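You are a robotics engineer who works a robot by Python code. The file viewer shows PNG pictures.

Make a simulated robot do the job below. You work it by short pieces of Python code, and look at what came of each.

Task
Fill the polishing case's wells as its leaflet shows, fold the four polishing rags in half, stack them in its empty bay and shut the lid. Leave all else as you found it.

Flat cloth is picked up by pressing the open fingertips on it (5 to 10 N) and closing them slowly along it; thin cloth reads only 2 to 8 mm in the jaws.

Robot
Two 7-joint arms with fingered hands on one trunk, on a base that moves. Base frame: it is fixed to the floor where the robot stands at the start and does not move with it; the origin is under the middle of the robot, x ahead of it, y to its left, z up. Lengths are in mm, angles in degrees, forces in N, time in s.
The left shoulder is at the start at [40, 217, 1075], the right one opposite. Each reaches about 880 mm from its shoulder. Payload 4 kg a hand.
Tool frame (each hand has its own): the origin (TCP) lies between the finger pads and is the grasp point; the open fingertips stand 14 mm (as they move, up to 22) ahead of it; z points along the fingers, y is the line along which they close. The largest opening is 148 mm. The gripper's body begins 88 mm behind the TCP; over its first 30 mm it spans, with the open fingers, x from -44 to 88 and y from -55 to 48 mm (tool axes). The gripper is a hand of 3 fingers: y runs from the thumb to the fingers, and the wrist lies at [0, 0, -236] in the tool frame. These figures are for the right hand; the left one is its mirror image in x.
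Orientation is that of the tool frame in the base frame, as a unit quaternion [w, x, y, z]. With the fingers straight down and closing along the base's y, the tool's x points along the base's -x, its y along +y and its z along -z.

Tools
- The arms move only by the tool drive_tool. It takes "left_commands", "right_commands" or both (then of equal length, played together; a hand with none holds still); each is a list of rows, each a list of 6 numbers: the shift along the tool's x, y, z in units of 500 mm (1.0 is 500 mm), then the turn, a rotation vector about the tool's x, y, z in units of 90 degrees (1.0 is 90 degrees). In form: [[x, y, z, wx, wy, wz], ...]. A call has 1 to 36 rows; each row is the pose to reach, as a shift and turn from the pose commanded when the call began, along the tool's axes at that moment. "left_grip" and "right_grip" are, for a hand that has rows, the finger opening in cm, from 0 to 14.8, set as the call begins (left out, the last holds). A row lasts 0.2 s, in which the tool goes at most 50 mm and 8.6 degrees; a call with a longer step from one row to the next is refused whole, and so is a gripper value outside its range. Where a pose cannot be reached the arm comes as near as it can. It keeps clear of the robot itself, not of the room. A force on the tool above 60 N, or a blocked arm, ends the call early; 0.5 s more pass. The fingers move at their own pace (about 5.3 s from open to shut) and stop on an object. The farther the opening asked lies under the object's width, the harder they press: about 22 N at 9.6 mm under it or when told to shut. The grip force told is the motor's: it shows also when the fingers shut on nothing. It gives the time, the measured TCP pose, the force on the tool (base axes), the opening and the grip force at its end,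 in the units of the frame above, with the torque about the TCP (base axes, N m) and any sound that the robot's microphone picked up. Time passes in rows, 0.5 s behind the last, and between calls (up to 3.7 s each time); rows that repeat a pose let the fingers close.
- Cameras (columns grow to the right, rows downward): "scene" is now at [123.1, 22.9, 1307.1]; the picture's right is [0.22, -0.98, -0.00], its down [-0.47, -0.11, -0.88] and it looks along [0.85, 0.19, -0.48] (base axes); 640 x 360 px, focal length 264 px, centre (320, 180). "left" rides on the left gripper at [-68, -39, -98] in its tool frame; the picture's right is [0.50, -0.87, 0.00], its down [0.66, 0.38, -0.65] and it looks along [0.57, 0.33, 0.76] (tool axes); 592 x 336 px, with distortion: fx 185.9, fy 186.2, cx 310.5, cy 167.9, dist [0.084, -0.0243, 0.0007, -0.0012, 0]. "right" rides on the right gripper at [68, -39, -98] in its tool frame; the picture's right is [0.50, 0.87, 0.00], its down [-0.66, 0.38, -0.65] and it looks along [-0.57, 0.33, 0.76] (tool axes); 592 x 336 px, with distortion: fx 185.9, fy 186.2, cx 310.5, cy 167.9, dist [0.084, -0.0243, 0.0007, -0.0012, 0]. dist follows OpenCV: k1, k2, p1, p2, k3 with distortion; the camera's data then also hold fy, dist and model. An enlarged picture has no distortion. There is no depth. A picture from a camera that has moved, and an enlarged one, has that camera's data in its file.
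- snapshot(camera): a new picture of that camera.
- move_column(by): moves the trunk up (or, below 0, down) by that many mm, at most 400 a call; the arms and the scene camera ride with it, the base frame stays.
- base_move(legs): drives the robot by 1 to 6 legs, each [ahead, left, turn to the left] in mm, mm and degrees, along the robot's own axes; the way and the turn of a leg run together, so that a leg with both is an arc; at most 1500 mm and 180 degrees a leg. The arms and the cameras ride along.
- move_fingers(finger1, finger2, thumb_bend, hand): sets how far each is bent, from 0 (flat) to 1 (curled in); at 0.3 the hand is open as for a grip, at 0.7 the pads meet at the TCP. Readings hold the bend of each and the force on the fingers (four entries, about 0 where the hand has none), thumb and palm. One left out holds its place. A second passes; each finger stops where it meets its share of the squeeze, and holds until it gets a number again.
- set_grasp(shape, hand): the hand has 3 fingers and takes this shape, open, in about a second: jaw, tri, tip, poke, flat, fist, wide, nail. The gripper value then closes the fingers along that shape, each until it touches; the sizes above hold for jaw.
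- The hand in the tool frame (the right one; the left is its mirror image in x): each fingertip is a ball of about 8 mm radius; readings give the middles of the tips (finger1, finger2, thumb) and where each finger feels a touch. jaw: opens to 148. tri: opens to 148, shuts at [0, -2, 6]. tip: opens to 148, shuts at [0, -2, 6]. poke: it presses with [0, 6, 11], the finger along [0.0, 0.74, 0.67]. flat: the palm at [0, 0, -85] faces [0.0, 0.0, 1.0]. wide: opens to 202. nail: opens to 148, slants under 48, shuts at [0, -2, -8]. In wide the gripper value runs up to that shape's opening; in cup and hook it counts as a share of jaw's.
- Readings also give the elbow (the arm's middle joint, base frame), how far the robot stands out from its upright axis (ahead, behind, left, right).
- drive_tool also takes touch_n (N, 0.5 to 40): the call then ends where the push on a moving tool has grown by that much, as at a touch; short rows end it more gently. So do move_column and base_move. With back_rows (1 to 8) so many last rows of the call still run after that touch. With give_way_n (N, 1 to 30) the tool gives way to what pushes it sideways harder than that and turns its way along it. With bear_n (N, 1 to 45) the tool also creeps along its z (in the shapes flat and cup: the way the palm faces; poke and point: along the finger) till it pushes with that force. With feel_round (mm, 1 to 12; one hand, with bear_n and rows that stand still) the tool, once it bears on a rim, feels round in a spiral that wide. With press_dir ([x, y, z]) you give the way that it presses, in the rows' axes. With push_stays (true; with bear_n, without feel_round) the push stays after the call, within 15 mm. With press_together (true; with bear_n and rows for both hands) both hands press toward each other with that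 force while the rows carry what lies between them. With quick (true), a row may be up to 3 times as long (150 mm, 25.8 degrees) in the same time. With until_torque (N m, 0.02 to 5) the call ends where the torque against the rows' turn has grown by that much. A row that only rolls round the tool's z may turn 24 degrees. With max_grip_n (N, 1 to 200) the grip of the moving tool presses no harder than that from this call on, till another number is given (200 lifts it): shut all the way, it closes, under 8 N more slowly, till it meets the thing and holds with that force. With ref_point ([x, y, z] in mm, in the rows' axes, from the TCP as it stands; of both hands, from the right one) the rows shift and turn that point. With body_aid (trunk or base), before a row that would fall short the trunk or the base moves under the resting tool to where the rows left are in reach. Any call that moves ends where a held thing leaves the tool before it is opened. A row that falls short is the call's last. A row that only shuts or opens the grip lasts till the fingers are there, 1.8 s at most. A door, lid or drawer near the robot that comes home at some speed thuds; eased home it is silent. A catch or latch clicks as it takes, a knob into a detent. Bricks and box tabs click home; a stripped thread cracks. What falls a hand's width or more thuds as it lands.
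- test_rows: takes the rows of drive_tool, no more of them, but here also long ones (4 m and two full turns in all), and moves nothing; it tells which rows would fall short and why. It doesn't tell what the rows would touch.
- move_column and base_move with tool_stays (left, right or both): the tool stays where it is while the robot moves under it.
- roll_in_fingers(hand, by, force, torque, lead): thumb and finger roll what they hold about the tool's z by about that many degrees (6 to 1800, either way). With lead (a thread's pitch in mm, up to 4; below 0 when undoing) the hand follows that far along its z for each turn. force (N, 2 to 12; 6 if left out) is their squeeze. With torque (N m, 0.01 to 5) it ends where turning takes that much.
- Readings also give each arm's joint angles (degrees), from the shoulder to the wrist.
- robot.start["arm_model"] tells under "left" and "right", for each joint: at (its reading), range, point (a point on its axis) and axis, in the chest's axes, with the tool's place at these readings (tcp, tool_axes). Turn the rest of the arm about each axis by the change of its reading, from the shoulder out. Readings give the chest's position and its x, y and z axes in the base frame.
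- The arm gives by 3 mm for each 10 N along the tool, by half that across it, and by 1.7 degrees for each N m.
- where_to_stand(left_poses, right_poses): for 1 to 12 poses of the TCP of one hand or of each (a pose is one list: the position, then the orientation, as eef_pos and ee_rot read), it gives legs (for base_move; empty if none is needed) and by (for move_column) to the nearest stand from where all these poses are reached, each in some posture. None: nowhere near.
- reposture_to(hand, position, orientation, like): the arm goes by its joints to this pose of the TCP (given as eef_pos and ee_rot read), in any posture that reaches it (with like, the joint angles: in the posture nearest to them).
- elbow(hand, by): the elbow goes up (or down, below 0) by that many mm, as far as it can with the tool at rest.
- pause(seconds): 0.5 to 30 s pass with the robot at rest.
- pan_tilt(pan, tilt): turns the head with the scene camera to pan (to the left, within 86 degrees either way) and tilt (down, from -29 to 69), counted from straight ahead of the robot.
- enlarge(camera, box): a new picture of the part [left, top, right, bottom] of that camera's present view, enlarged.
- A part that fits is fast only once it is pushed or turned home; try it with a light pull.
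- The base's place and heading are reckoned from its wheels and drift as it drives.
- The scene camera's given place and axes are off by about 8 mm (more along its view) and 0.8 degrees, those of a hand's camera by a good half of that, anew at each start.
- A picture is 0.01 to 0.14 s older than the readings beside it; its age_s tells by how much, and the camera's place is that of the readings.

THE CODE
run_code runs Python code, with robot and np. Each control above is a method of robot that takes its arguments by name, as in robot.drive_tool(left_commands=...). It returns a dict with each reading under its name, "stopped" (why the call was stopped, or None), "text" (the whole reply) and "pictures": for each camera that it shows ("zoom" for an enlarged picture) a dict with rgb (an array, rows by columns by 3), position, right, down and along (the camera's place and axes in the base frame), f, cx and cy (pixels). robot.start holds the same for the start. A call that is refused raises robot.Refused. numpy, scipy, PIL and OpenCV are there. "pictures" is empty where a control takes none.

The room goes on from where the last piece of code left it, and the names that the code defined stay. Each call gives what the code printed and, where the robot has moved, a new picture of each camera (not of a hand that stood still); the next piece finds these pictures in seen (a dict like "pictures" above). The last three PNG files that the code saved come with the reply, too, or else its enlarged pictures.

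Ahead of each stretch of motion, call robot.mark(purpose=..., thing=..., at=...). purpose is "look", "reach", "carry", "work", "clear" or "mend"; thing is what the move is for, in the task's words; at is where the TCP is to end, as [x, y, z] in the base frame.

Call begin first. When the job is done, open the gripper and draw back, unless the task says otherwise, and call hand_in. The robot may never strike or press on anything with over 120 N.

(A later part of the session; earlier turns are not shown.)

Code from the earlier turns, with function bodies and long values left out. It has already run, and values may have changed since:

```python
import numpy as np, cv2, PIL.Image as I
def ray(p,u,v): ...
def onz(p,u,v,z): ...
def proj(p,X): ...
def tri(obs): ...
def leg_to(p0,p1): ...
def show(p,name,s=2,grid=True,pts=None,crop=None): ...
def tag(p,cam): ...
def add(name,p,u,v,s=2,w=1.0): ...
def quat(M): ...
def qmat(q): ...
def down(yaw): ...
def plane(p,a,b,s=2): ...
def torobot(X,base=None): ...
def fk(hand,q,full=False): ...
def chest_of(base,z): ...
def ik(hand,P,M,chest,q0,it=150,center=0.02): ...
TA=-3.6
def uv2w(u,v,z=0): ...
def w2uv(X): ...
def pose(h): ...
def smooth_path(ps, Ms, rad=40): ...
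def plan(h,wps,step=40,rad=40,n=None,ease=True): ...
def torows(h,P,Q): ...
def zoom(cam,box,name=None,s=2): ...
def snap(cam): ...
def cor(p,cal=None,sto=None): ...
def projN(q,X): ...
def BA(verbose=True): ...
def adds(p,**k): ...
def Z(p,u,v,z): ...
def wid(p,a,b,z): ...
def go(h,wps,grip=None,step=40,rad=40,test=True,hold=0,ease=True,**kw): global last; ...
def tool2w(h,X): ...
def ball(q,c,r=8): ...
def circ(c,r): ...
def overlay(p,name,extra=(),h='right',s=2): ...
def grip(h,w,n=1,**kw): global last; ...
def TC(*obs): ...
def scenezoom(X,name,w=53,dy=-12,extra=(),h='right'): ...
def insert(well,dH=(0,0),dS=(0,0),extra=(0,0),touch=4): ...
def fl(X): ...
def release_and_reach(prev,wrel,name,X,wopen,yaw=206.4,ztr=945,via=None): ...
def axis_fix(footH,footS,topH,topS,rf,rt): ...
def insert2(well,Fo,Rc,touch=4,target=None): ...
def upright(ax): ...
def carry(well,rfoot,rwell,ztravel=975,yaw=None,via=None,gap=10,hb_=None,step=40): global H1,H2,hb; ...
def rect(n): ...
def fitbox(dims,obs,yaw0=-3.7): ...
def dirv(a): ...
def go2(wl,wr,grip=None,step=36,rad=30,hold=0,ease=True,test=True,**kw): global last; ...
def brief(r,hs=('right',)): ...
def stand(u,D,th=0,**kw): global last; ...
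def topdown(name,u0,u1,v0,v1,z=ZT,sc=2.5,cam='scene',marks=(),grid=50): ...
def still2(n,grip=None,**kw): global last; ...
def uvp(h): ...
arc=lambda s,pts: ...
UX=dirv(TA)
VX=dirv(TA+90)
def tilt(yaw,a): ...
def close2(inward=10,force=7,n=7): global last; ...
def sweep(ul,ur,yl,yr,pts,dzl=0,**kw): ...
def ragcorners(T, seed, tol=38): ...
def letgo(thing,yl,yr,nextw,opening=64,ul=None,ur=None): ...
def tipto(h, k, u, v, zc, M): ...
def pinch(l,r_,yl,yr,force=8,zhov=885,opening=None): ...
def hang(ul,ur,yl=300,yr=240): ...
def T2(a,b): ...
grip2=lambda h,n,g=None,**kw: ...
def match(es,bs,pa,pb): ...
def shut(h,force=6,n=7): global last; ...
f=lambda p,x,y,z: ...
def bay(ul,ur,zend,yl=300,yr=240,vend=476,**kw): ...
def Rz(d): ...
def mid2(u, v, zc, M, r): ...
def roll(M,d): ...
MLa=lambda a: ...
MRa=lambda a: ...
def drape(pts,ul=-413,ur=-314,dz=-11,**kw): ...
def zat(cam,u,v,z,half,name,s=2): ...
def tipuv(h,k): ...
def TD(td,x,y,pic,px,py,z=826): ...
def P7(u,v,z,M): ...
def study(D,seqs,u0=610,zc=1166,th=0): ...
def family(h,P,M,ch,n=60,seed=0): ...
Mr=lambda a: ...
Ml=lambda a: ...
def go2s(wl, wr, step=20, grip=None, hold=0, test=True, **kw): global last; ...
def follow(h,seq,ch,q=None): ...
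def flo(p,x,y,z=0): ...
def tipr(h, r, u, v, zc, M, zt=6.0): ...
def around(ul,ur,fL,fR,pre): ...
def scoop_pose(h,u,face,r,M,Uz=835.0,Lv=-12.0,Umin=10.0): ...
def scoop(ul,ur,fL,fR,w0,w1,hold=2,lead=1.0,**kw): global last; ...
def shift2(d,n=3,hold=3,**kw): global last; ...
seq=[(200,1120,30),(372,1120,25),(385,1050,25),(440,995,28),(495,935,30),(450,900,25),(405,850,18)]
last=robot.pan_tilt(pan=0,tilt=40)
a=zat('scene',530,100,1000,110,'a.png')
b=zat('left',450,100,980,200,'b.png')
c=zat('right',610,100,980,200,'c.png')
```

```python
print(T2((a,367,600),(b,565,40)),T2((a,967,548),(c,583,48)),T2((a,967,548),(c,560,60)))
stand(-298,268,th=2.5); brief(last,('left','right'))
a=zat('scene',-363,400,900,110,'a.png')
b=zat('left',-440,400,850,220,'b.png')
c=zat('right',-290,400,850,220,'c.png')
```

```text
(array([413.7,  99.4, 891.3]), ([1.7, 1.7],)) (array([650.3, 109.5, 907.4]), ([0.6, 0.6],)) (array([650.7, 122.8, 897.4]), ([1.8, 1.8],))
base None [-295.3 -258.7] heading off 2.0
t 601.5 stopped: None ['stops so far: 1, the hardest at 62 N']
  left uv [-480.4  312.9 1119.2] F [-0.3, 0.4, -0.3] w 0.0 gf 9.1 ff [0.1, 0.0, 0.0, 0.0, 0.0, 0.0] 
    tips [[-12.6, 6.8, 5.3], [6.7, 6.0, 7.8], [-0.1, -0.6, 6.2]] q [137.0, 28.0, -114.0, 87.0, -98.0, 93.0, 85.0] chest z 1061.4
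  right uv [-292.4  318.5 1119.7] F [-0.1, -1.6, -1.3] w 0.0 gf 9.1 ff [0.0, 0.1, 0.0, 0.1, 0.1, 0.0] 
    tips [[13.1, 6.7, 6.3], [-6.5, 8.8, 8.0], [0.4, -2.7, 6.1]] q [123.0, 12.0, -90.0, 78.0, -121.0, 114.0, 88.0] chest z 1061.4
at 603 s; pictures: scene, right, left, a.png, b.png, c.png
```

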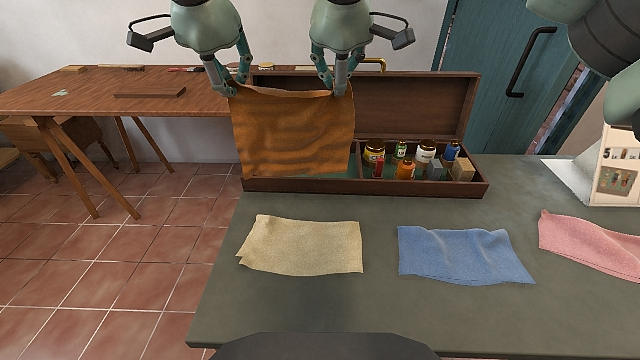

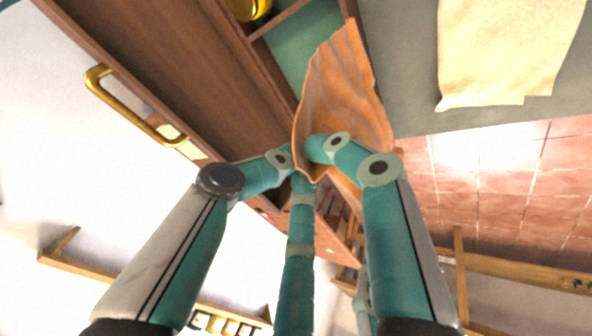

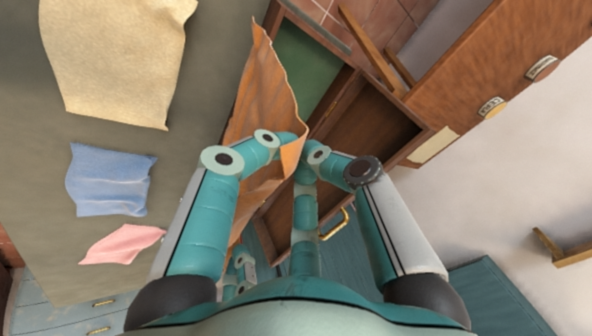

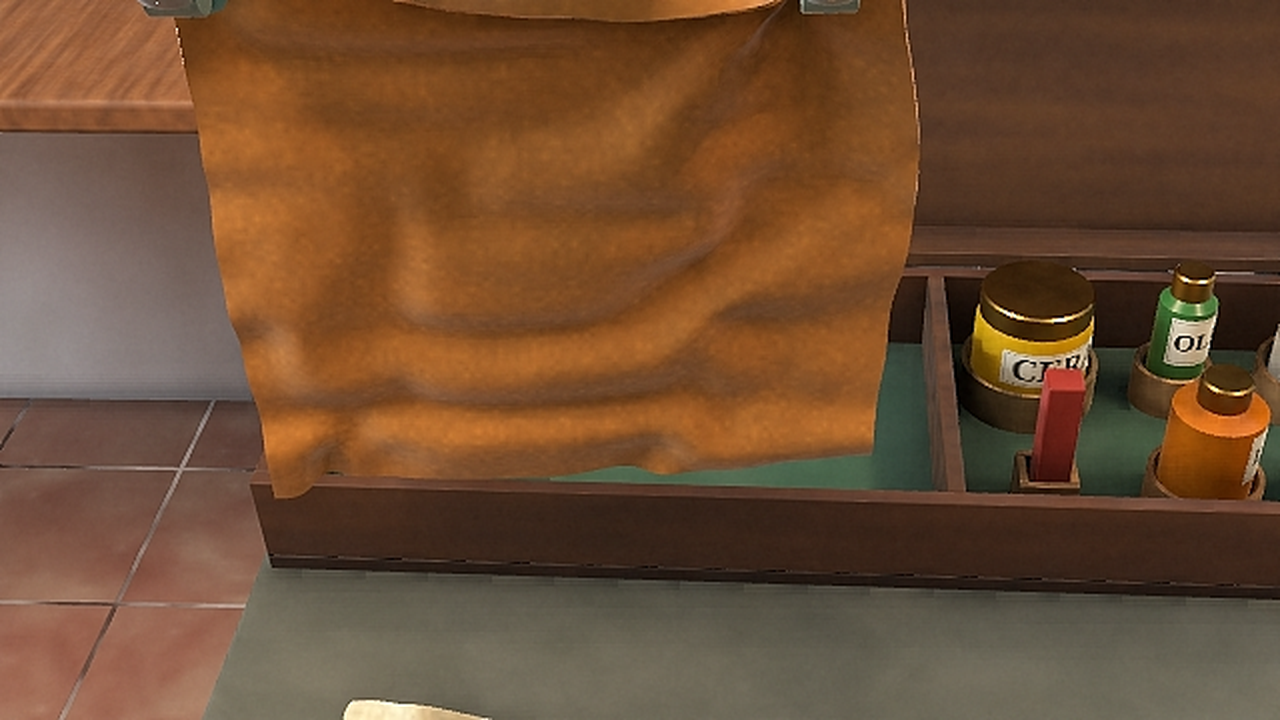

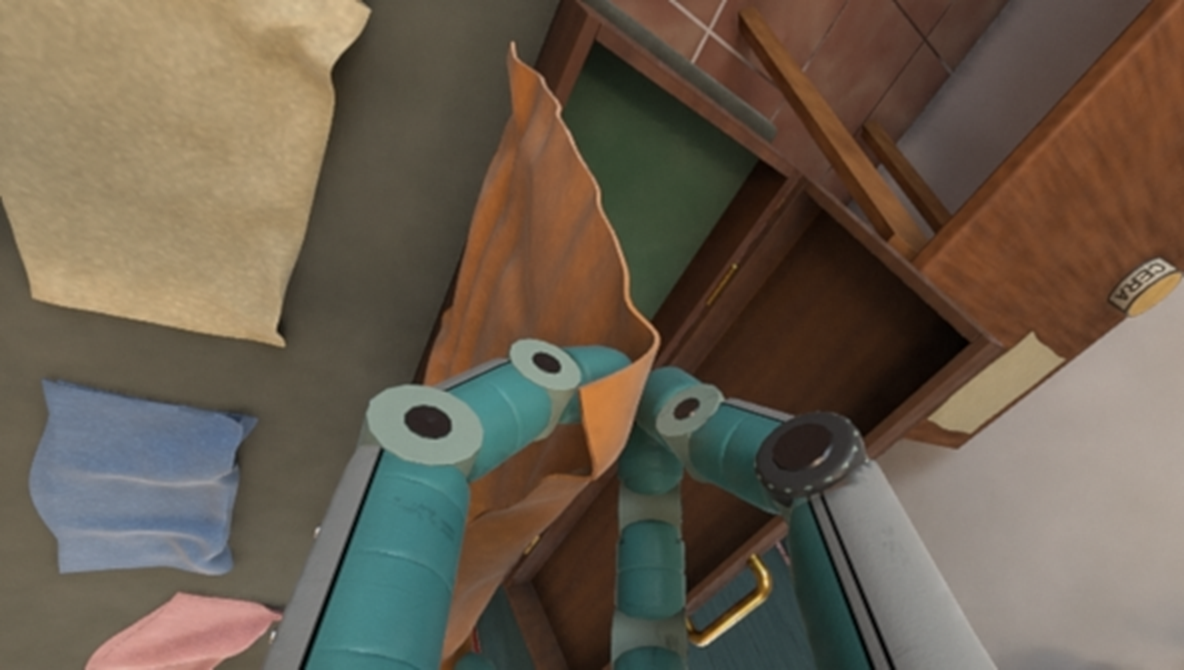

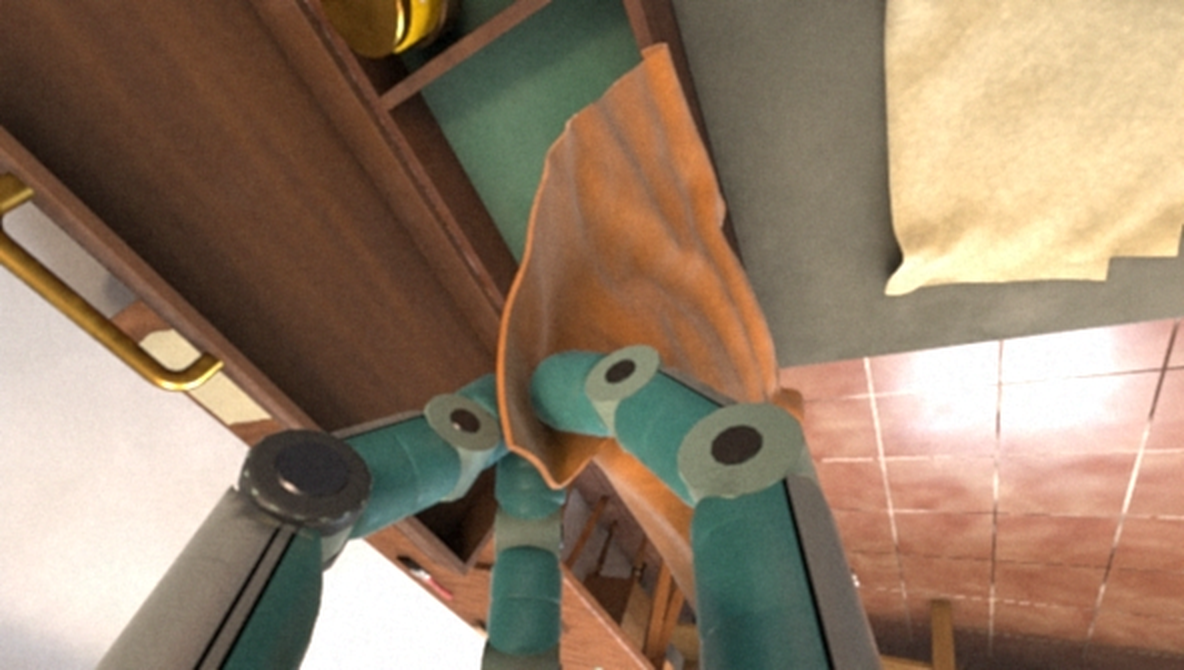

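```python
print('FL rim in',f(b,601,24,867),'FL floor',f(b,597,42,826.5),'BL rim in',f(b,789,177,867),'BL floor',f(b,760,160,826.5),'back floor',f(b,655,320,826.5))
print('BR rim in',f(c,391,108,867),T2((a,930,278),(c,391,108)),'back floor R',f(c,420,92,826.5),f(c,520,262,826.5),'front rim in',f(c,640,0,867),f(c,655,42,867),'div',f(c,555,0,867))
print('scene: div front',f(a,946,491,867),'front rim',f(a,560,481,867),'FL outer',f(a,250,485,867),'back floor',f(a,905,344,826.5))
print('rag',T2((a,275,498),(b,513,42)),T2((a,873,452),(c,644,52)),T2((a,873,452),(c,667,44)))
```

```text
FL rim in [-526.4  360.3  867. ] FL floor [-514.9  377.9  826.5] BL rim in [-516.4  531.2  867. ] BL floor [-511.   532.2  826.5] back floor [-348.8  532.   826.5]
BR rim in [-228.5  520.4  867. ] (array([-227.8,  517.1,  870.3]), ([0.8, 0.8],)) back floor R [-231.   524.8  826.5] [-371.3  524.8  826.5] front rim in [-251.2  346.4  867. ] [-269.9  345.7  867. ] div [-231.7  386.6  867. ]
scene: div front [-231.1  353.9  867. ] front rim [-395.6  356.2  867. ] FL outer [-528.3  350.   867. ] back floor [-236.3  521.8  826.5]
rag (array([-502.4,  315.3,  890.8]), ([1.6, 1.6],)) (array([-265.6,  340.7,  898.5]), ([1.5, 1.5],)) (array([-266.2,  326.6,  909.6]), ([0.9, 0.9],))
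at 603 s; pictures: none, as the robot has not moved
```

```python
UL,UR=-468.5,-280.0
def both(pts,dv=-11,dz=lambda z:0,ul=None,ur=None,**kw):
    return go2s([(uv2w(ul or UL,v,z),tilt(328,a_)) for v,z,a_ in pts],[(uv2w(ur or UR,v+dv,z+dz(z)),tilt(208,a_)) for v,z,a_ in pts],**kw)
robot.mark(purpose='work',thing='orange polishing rag',at=fl(uv2w(UR,496,935)))
both([(360,1116,25),(376,1085,25),(384,1060,25),(398,1048,25),(437,1014,27),(477,974,30),(506,945,32)],dz=lambda z:-12 if z<1100 else -4,step=15)
a=zat('scene',-373,430,850,75,'a.png')
b=zat('left',-450,430,840,220,'b.png')
c=zat('right',-295,430,840,220,'c.png')
```

```text
t 608.3 stopped: None ['stops so far: 1, the hardest at 62 N']
  left uv [-467.2  505.6  945.7] F [-0.1, -0.1, -0.7] w 0.0 gf 8.8 ff [0.0, 0.1, 0.1, 0.1, 0.1, 0.0] 
    tips [[-12.6, 6.8, 5.3], [6.7, 6.0, 7.8], [-0.1, -0.6, 6.2]] q [107.0, 14.0, -114.0, 52.0, -104.0, 70.0, 77.0] chest z 1061.4
  right uv [-278.7  495.   934. ] F [0.1, -1.5, -1.8] w 0.0 gf 8.9 ff [0.0, 0.0, 0.0, 0.0, 0.0, 0.0] 
    tips [[13.1, 6.7, 6.3], [-6.5, 8.8, 8.0], [0.4, -2.7, 6.1]] q [98.0, 5.0, -93.0, 50.0, -132.0, 86.0, 88.0] chest z 1061.4
at 608 s; pictures: scene, right, left, a.png, b.png, c.png
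```

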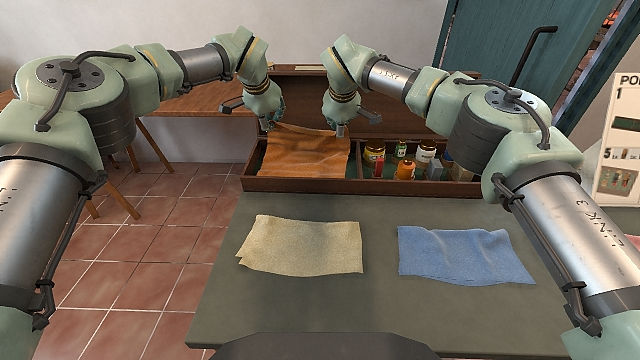

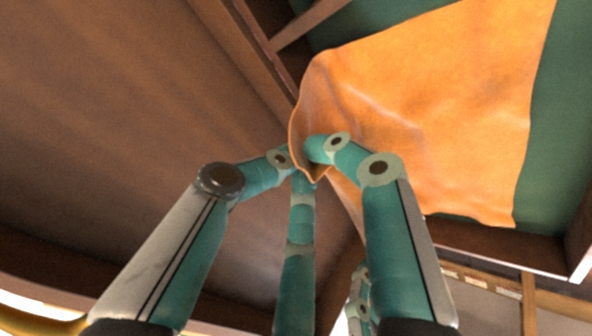

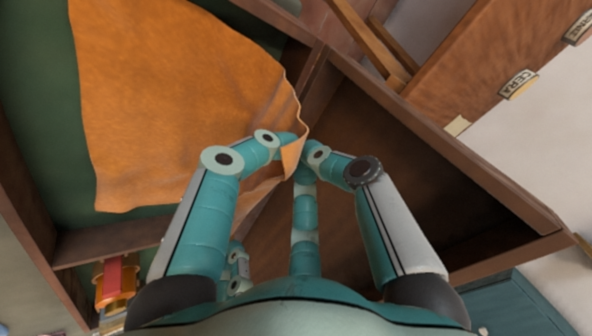

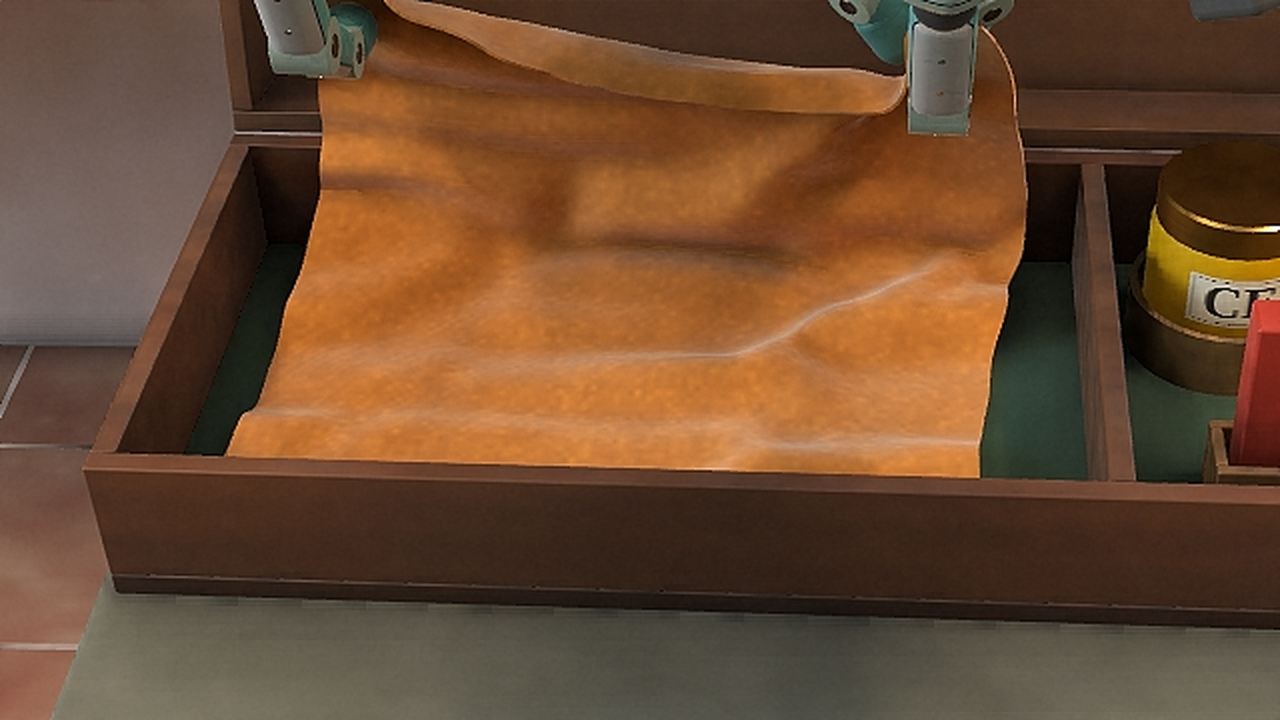

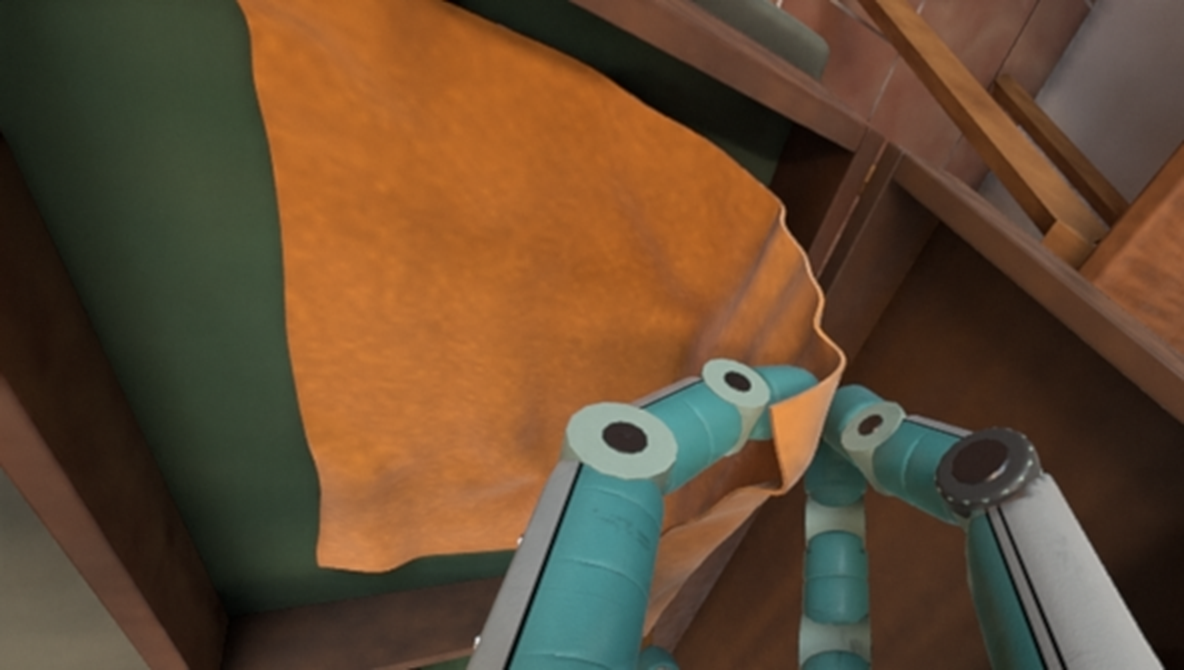

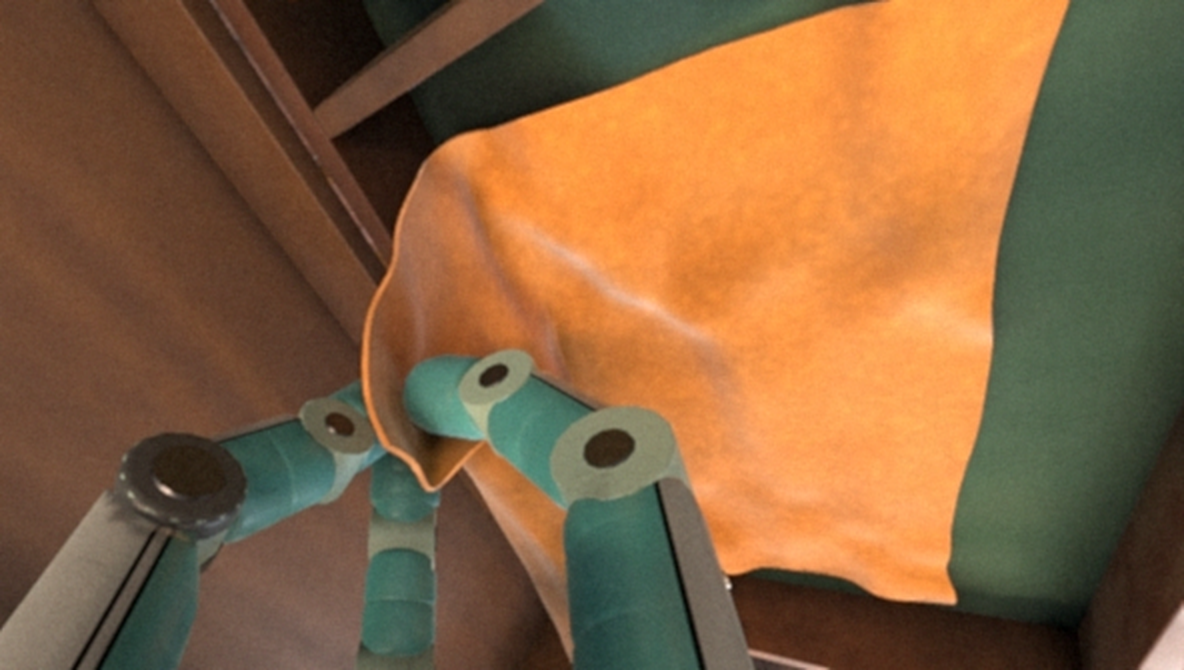

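```python
for x,y in [(318,565),(320,490),(285,300),(262,100),(240,5),(440,2),(640,100),(0,135),(228,612)]: print('L',(x,y),f(b,x,y,828))
for x,y in [(955,603),(995,270),(1030,130),(1066,5),(880,3),(600,92),(480,130),(1080,625),(1184,410)]: print('R',(x,y),f(c,x,y,828))
print('held L corner',T2((b,772,405),(a,300,-10)) if 0 else '')
for z in (945,955): print(f(b,772,405,z),f(c,385,447,z-10))
print([tipuv(h,k) for h in ('left','right') for k in range(3)])
```

```text
L (318, 565) [-264.1  385.7  828. ]
L (320, 490) [-317.2  391.8  828. ]
L (285, 300) [-406.8  393.8  828. ]
L (262, 100) [-463.2  397.3  828. ]
L (240, 5) [-481.9  396.8  828. ]
L (440, 2) [-498.3  430.2  828. ]
L (640, 100) [-495.9  477.7  828. ]
L (0, 135) [-440.4  357.9  828. ]
L (228, 612) [-235.7  355.2  828. ]
R (955, 603) [-513.4  394.8  828. ]
R (995, 270) [-336.8  392.6  828. ]
R (1030, 130) [-302.4  389.5  828. ]
R (1066, 5) [-280.3  386.9  828. ]
R (880, 3) [-266.5  412.   828. ]
R (600, 92) [-257.8  468.2  828. ]
R (480, 130) [-252.   505.5  828. ]
R (1080, 625) [-516.1  360.   828. ]
R (1184, 410) [-390.8  356.6  828. ]
held L corner 
[-477.3  480.4  945. ] [-279.6  496.   935. ]
[-486.3  471.9  955. ] [-267.6  478.4  945. ]
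[array([-468.1,  496.2,  933.7]), array([-458.6,  511.8,  940.4]), array([-467.7,  509. ,  940.6]), array([-278.5,  485.9,  920.8]), array([-289.6,  500.6,  928.1]), array([-276.2,  499. ,  929.3])]
at 608 s; pictures: none, as the robot has not moved
```

```python
robot.mark(purpose='work',thing='orange polishing rag',at=fl(uv2w(-283,416,852)))
go2s([(uv2w(u,v,z),tilt(328,a_)) for u,v,z,a_ in [(-470,485,933,28),(-474,458,903,24),(-478,438,872,21),(-479,430,853,20)]],
     [(uv2w(u,v,z),tilt(208,a_)) for u,v,z,a_ in [(-281,473,924,28),(-284,445,897,24),(-288,424,870,21),(-289,416,853,20)]],step=12)
a=zat('scene',-373,430,850,75,'a.png')
b=zat('left',-470,440,835,200,'b.png')
c=zat('right',-295,430,835,200,'c.png')
print([tipuv(h,k) for h in ('left','right') for k in range(3)])
```

```text
t 611.4 stopped: None ['stops so far: 1, the hardest at 62 N']
  left uv [-479.2  429.6  852.7] F [-0.5, 0.4, -0.1] w 0.0 gf 8.7 ff [0.0, 0.1, 0.0, 0.1, 0.1, 0.0] 
    tips [[-12.6, 6.8, 5.3], [6.7, 6.0, 7.8], [-0.1, -0.6, 6.2]] q [104.0, 21.0, -116.0, 69.0, -104.0, 72.0, 84.0] chest z 1061.5
  right uv [-289.   415.9  854.4] F [1.0, 0.8, 2.3] w 0.0 gf 15.8 ff [2.4, 0.0, 0.0, 0.0, 0.0, 0.0] 
    tips [[13.1, 6.7, 6.3], [-6.5, 8.8, 8.0], [0.4, -2.7, 6.1]] q [94.0, 9.0, -95.0, 65.0, -130.0, 93.0, 94.0] chest z 1061.5
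[array([-480.1,  417.9,  842.8]), array([-470.5,  434.6,  846.3]), array([-479.7,  431.9,  846.9]), array([-288.8,  404.1,  843.5]), array([-299.8,  420.1,  847.4]), array([-286.4,  418.8,  849. ])]
at 616 s; pictures: scene, right, left, a.png, b.png, c.png
```

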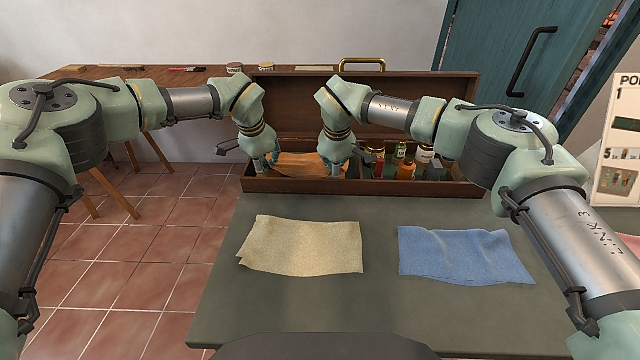

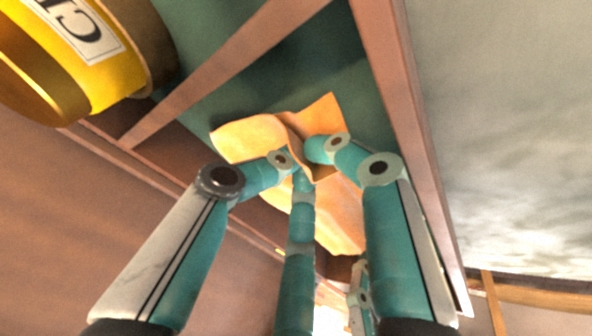

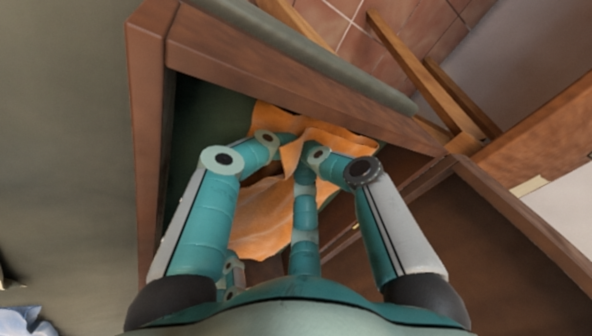

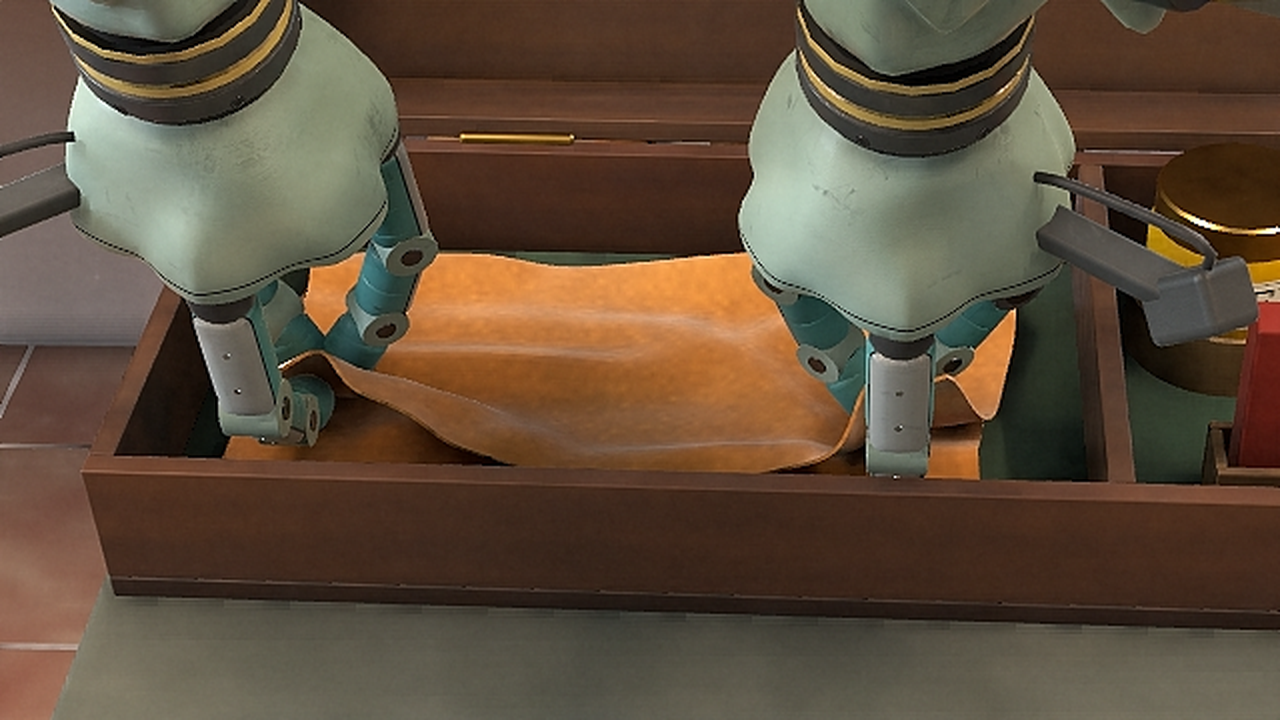

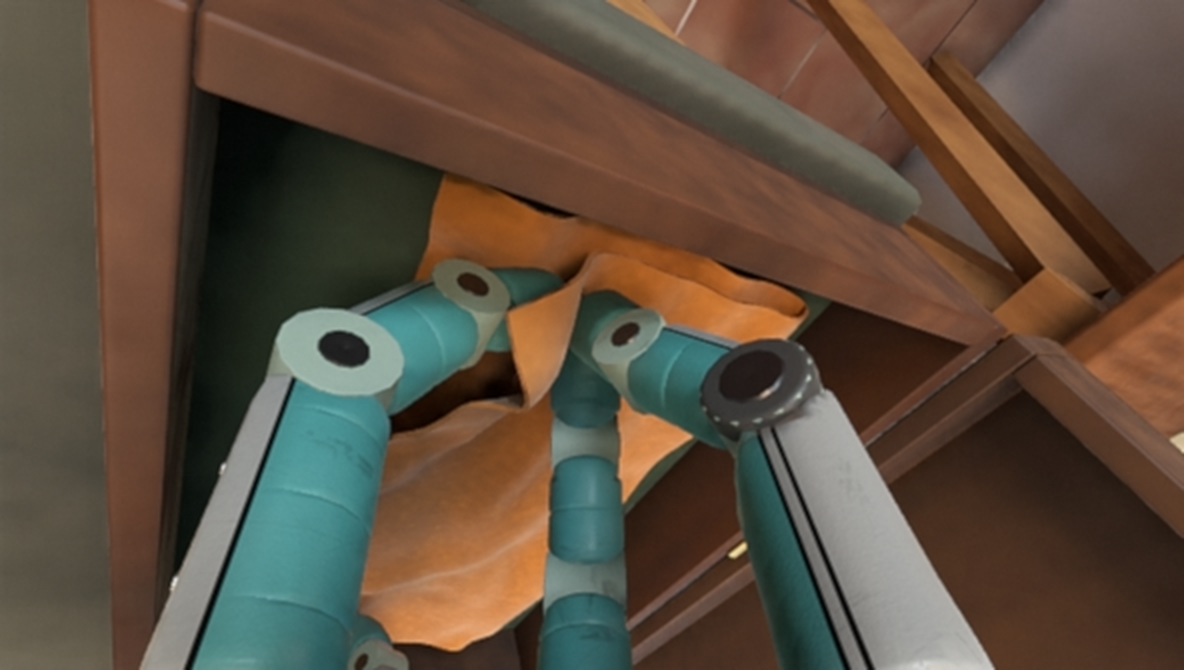

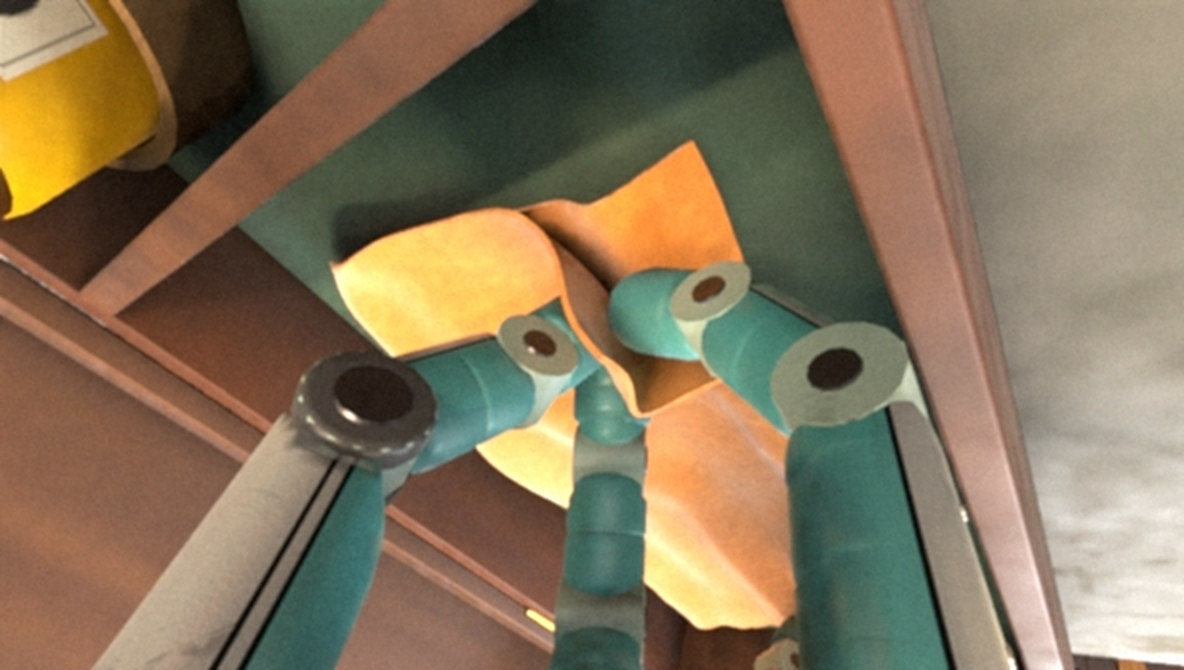

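```python
robot.mark(purpose='clear',thing='orange polishing rag',at=fl(uv2w(-289,380,950)))
l,r_=uvp('left'),uvp('right')
rel=[(-3,4,14),(-15,7,6),(-24,20,5),(-28,50,8),(-32,100,12)]
go2s([(uv2w(l[0],l[1]+dv,l[2]+dz),tilt(328,a_)) for dv,dz,a_ in rel],[(uv2w(r_[0],r_[1]+dv,r_[2]+dz),tilt(208,a_)) for dv,dz,a_ in rel],step=11,grip=22)
a=zat('scene',-373,430,850,75,'a.png')
b=zat('left',-440,440,835,220,'b.png')
c=zat('right',-310,430,835,220,'c.png')
```

```text
t 620.1 stopped: None ['stops so far: 1, the hardest at 62 N']
  left uv [-479.2  397.3  952.5] F [-0.4, -0.2, -0.2] w 22.6 gf 0.1 ff [0.1, 0.1, 0.0, 0.0, 0.0, 0.1] 
    tips [[-15.7, 9.6, 5.7], [16.1, 8.8, 5.4], [0.3, -19.0, 5.5]] q [114.0, 19.0, -116.0, 64.0, -96.0, 90.0, 69.0] chest z 1061.4
  right uv [-289.6  382.7  952.7] F [-0.3, -0.4, -1.6] w 21.4 gf 0.0 ff [0.0, 0.1, 0.0, 0.0, 0.0, 0.0] 
    tips [[16.0, 10.2, 5.9], [-17.6, 10.0, 5.5], [-0.3, -18.1, 6.2]] q [105.0, 7.0, -94.0, 61.0, -120.0, 107.0, 83.0] chest z 1061.4
at 620 s; pictures: scene, right, left, a.png, b.png, c.png
```

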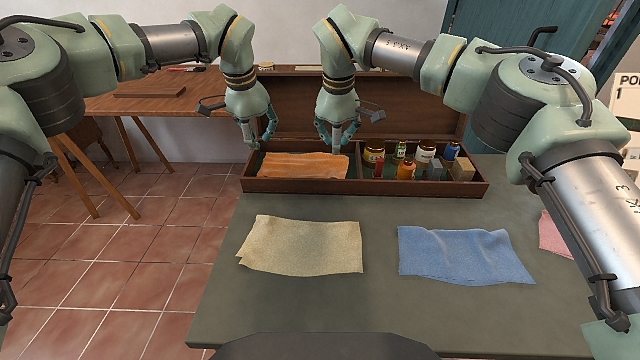

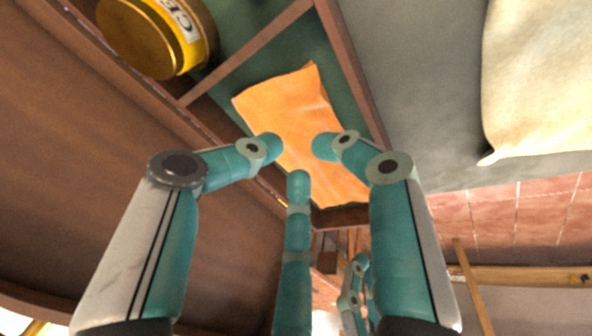

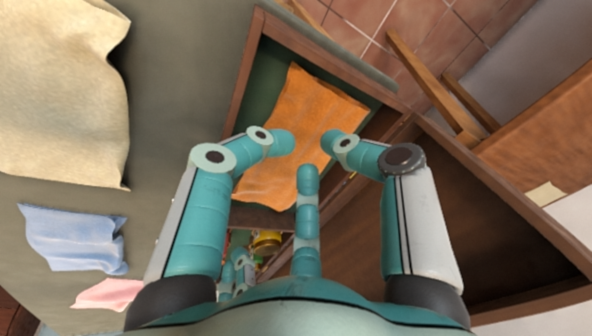

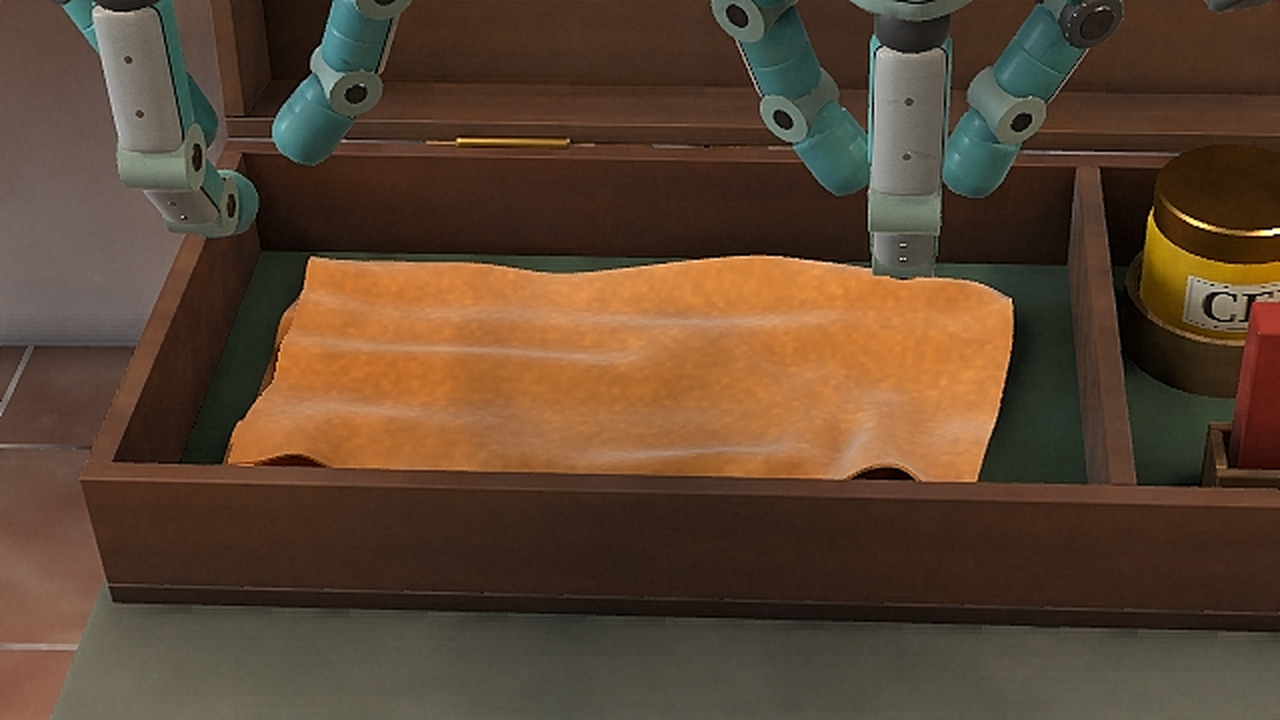

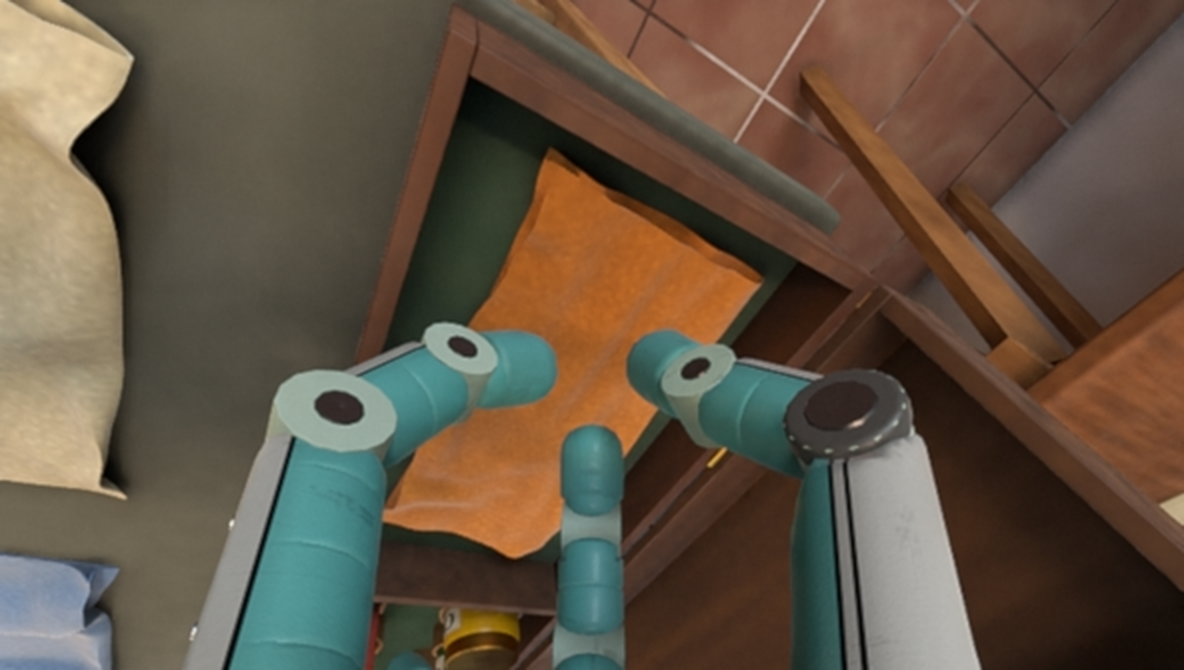

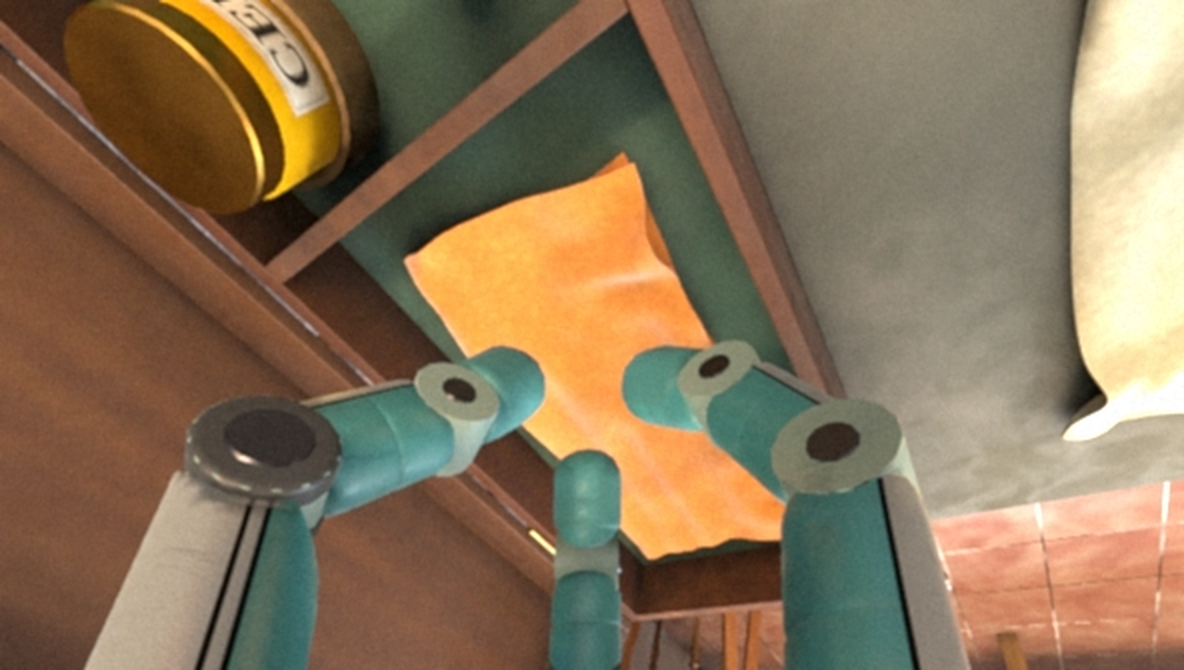

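```python
td=topdown('td.png',-560,-180,-20,320,z=823,sc=3)
td2=topdown('td2.png',-200,440,-20,330,z=823,sc=2)
a=zat('scene',-470,170,823,40,'a.png')
```

```text
at 620 s; pictures: td.png, td2.png, a.png
```

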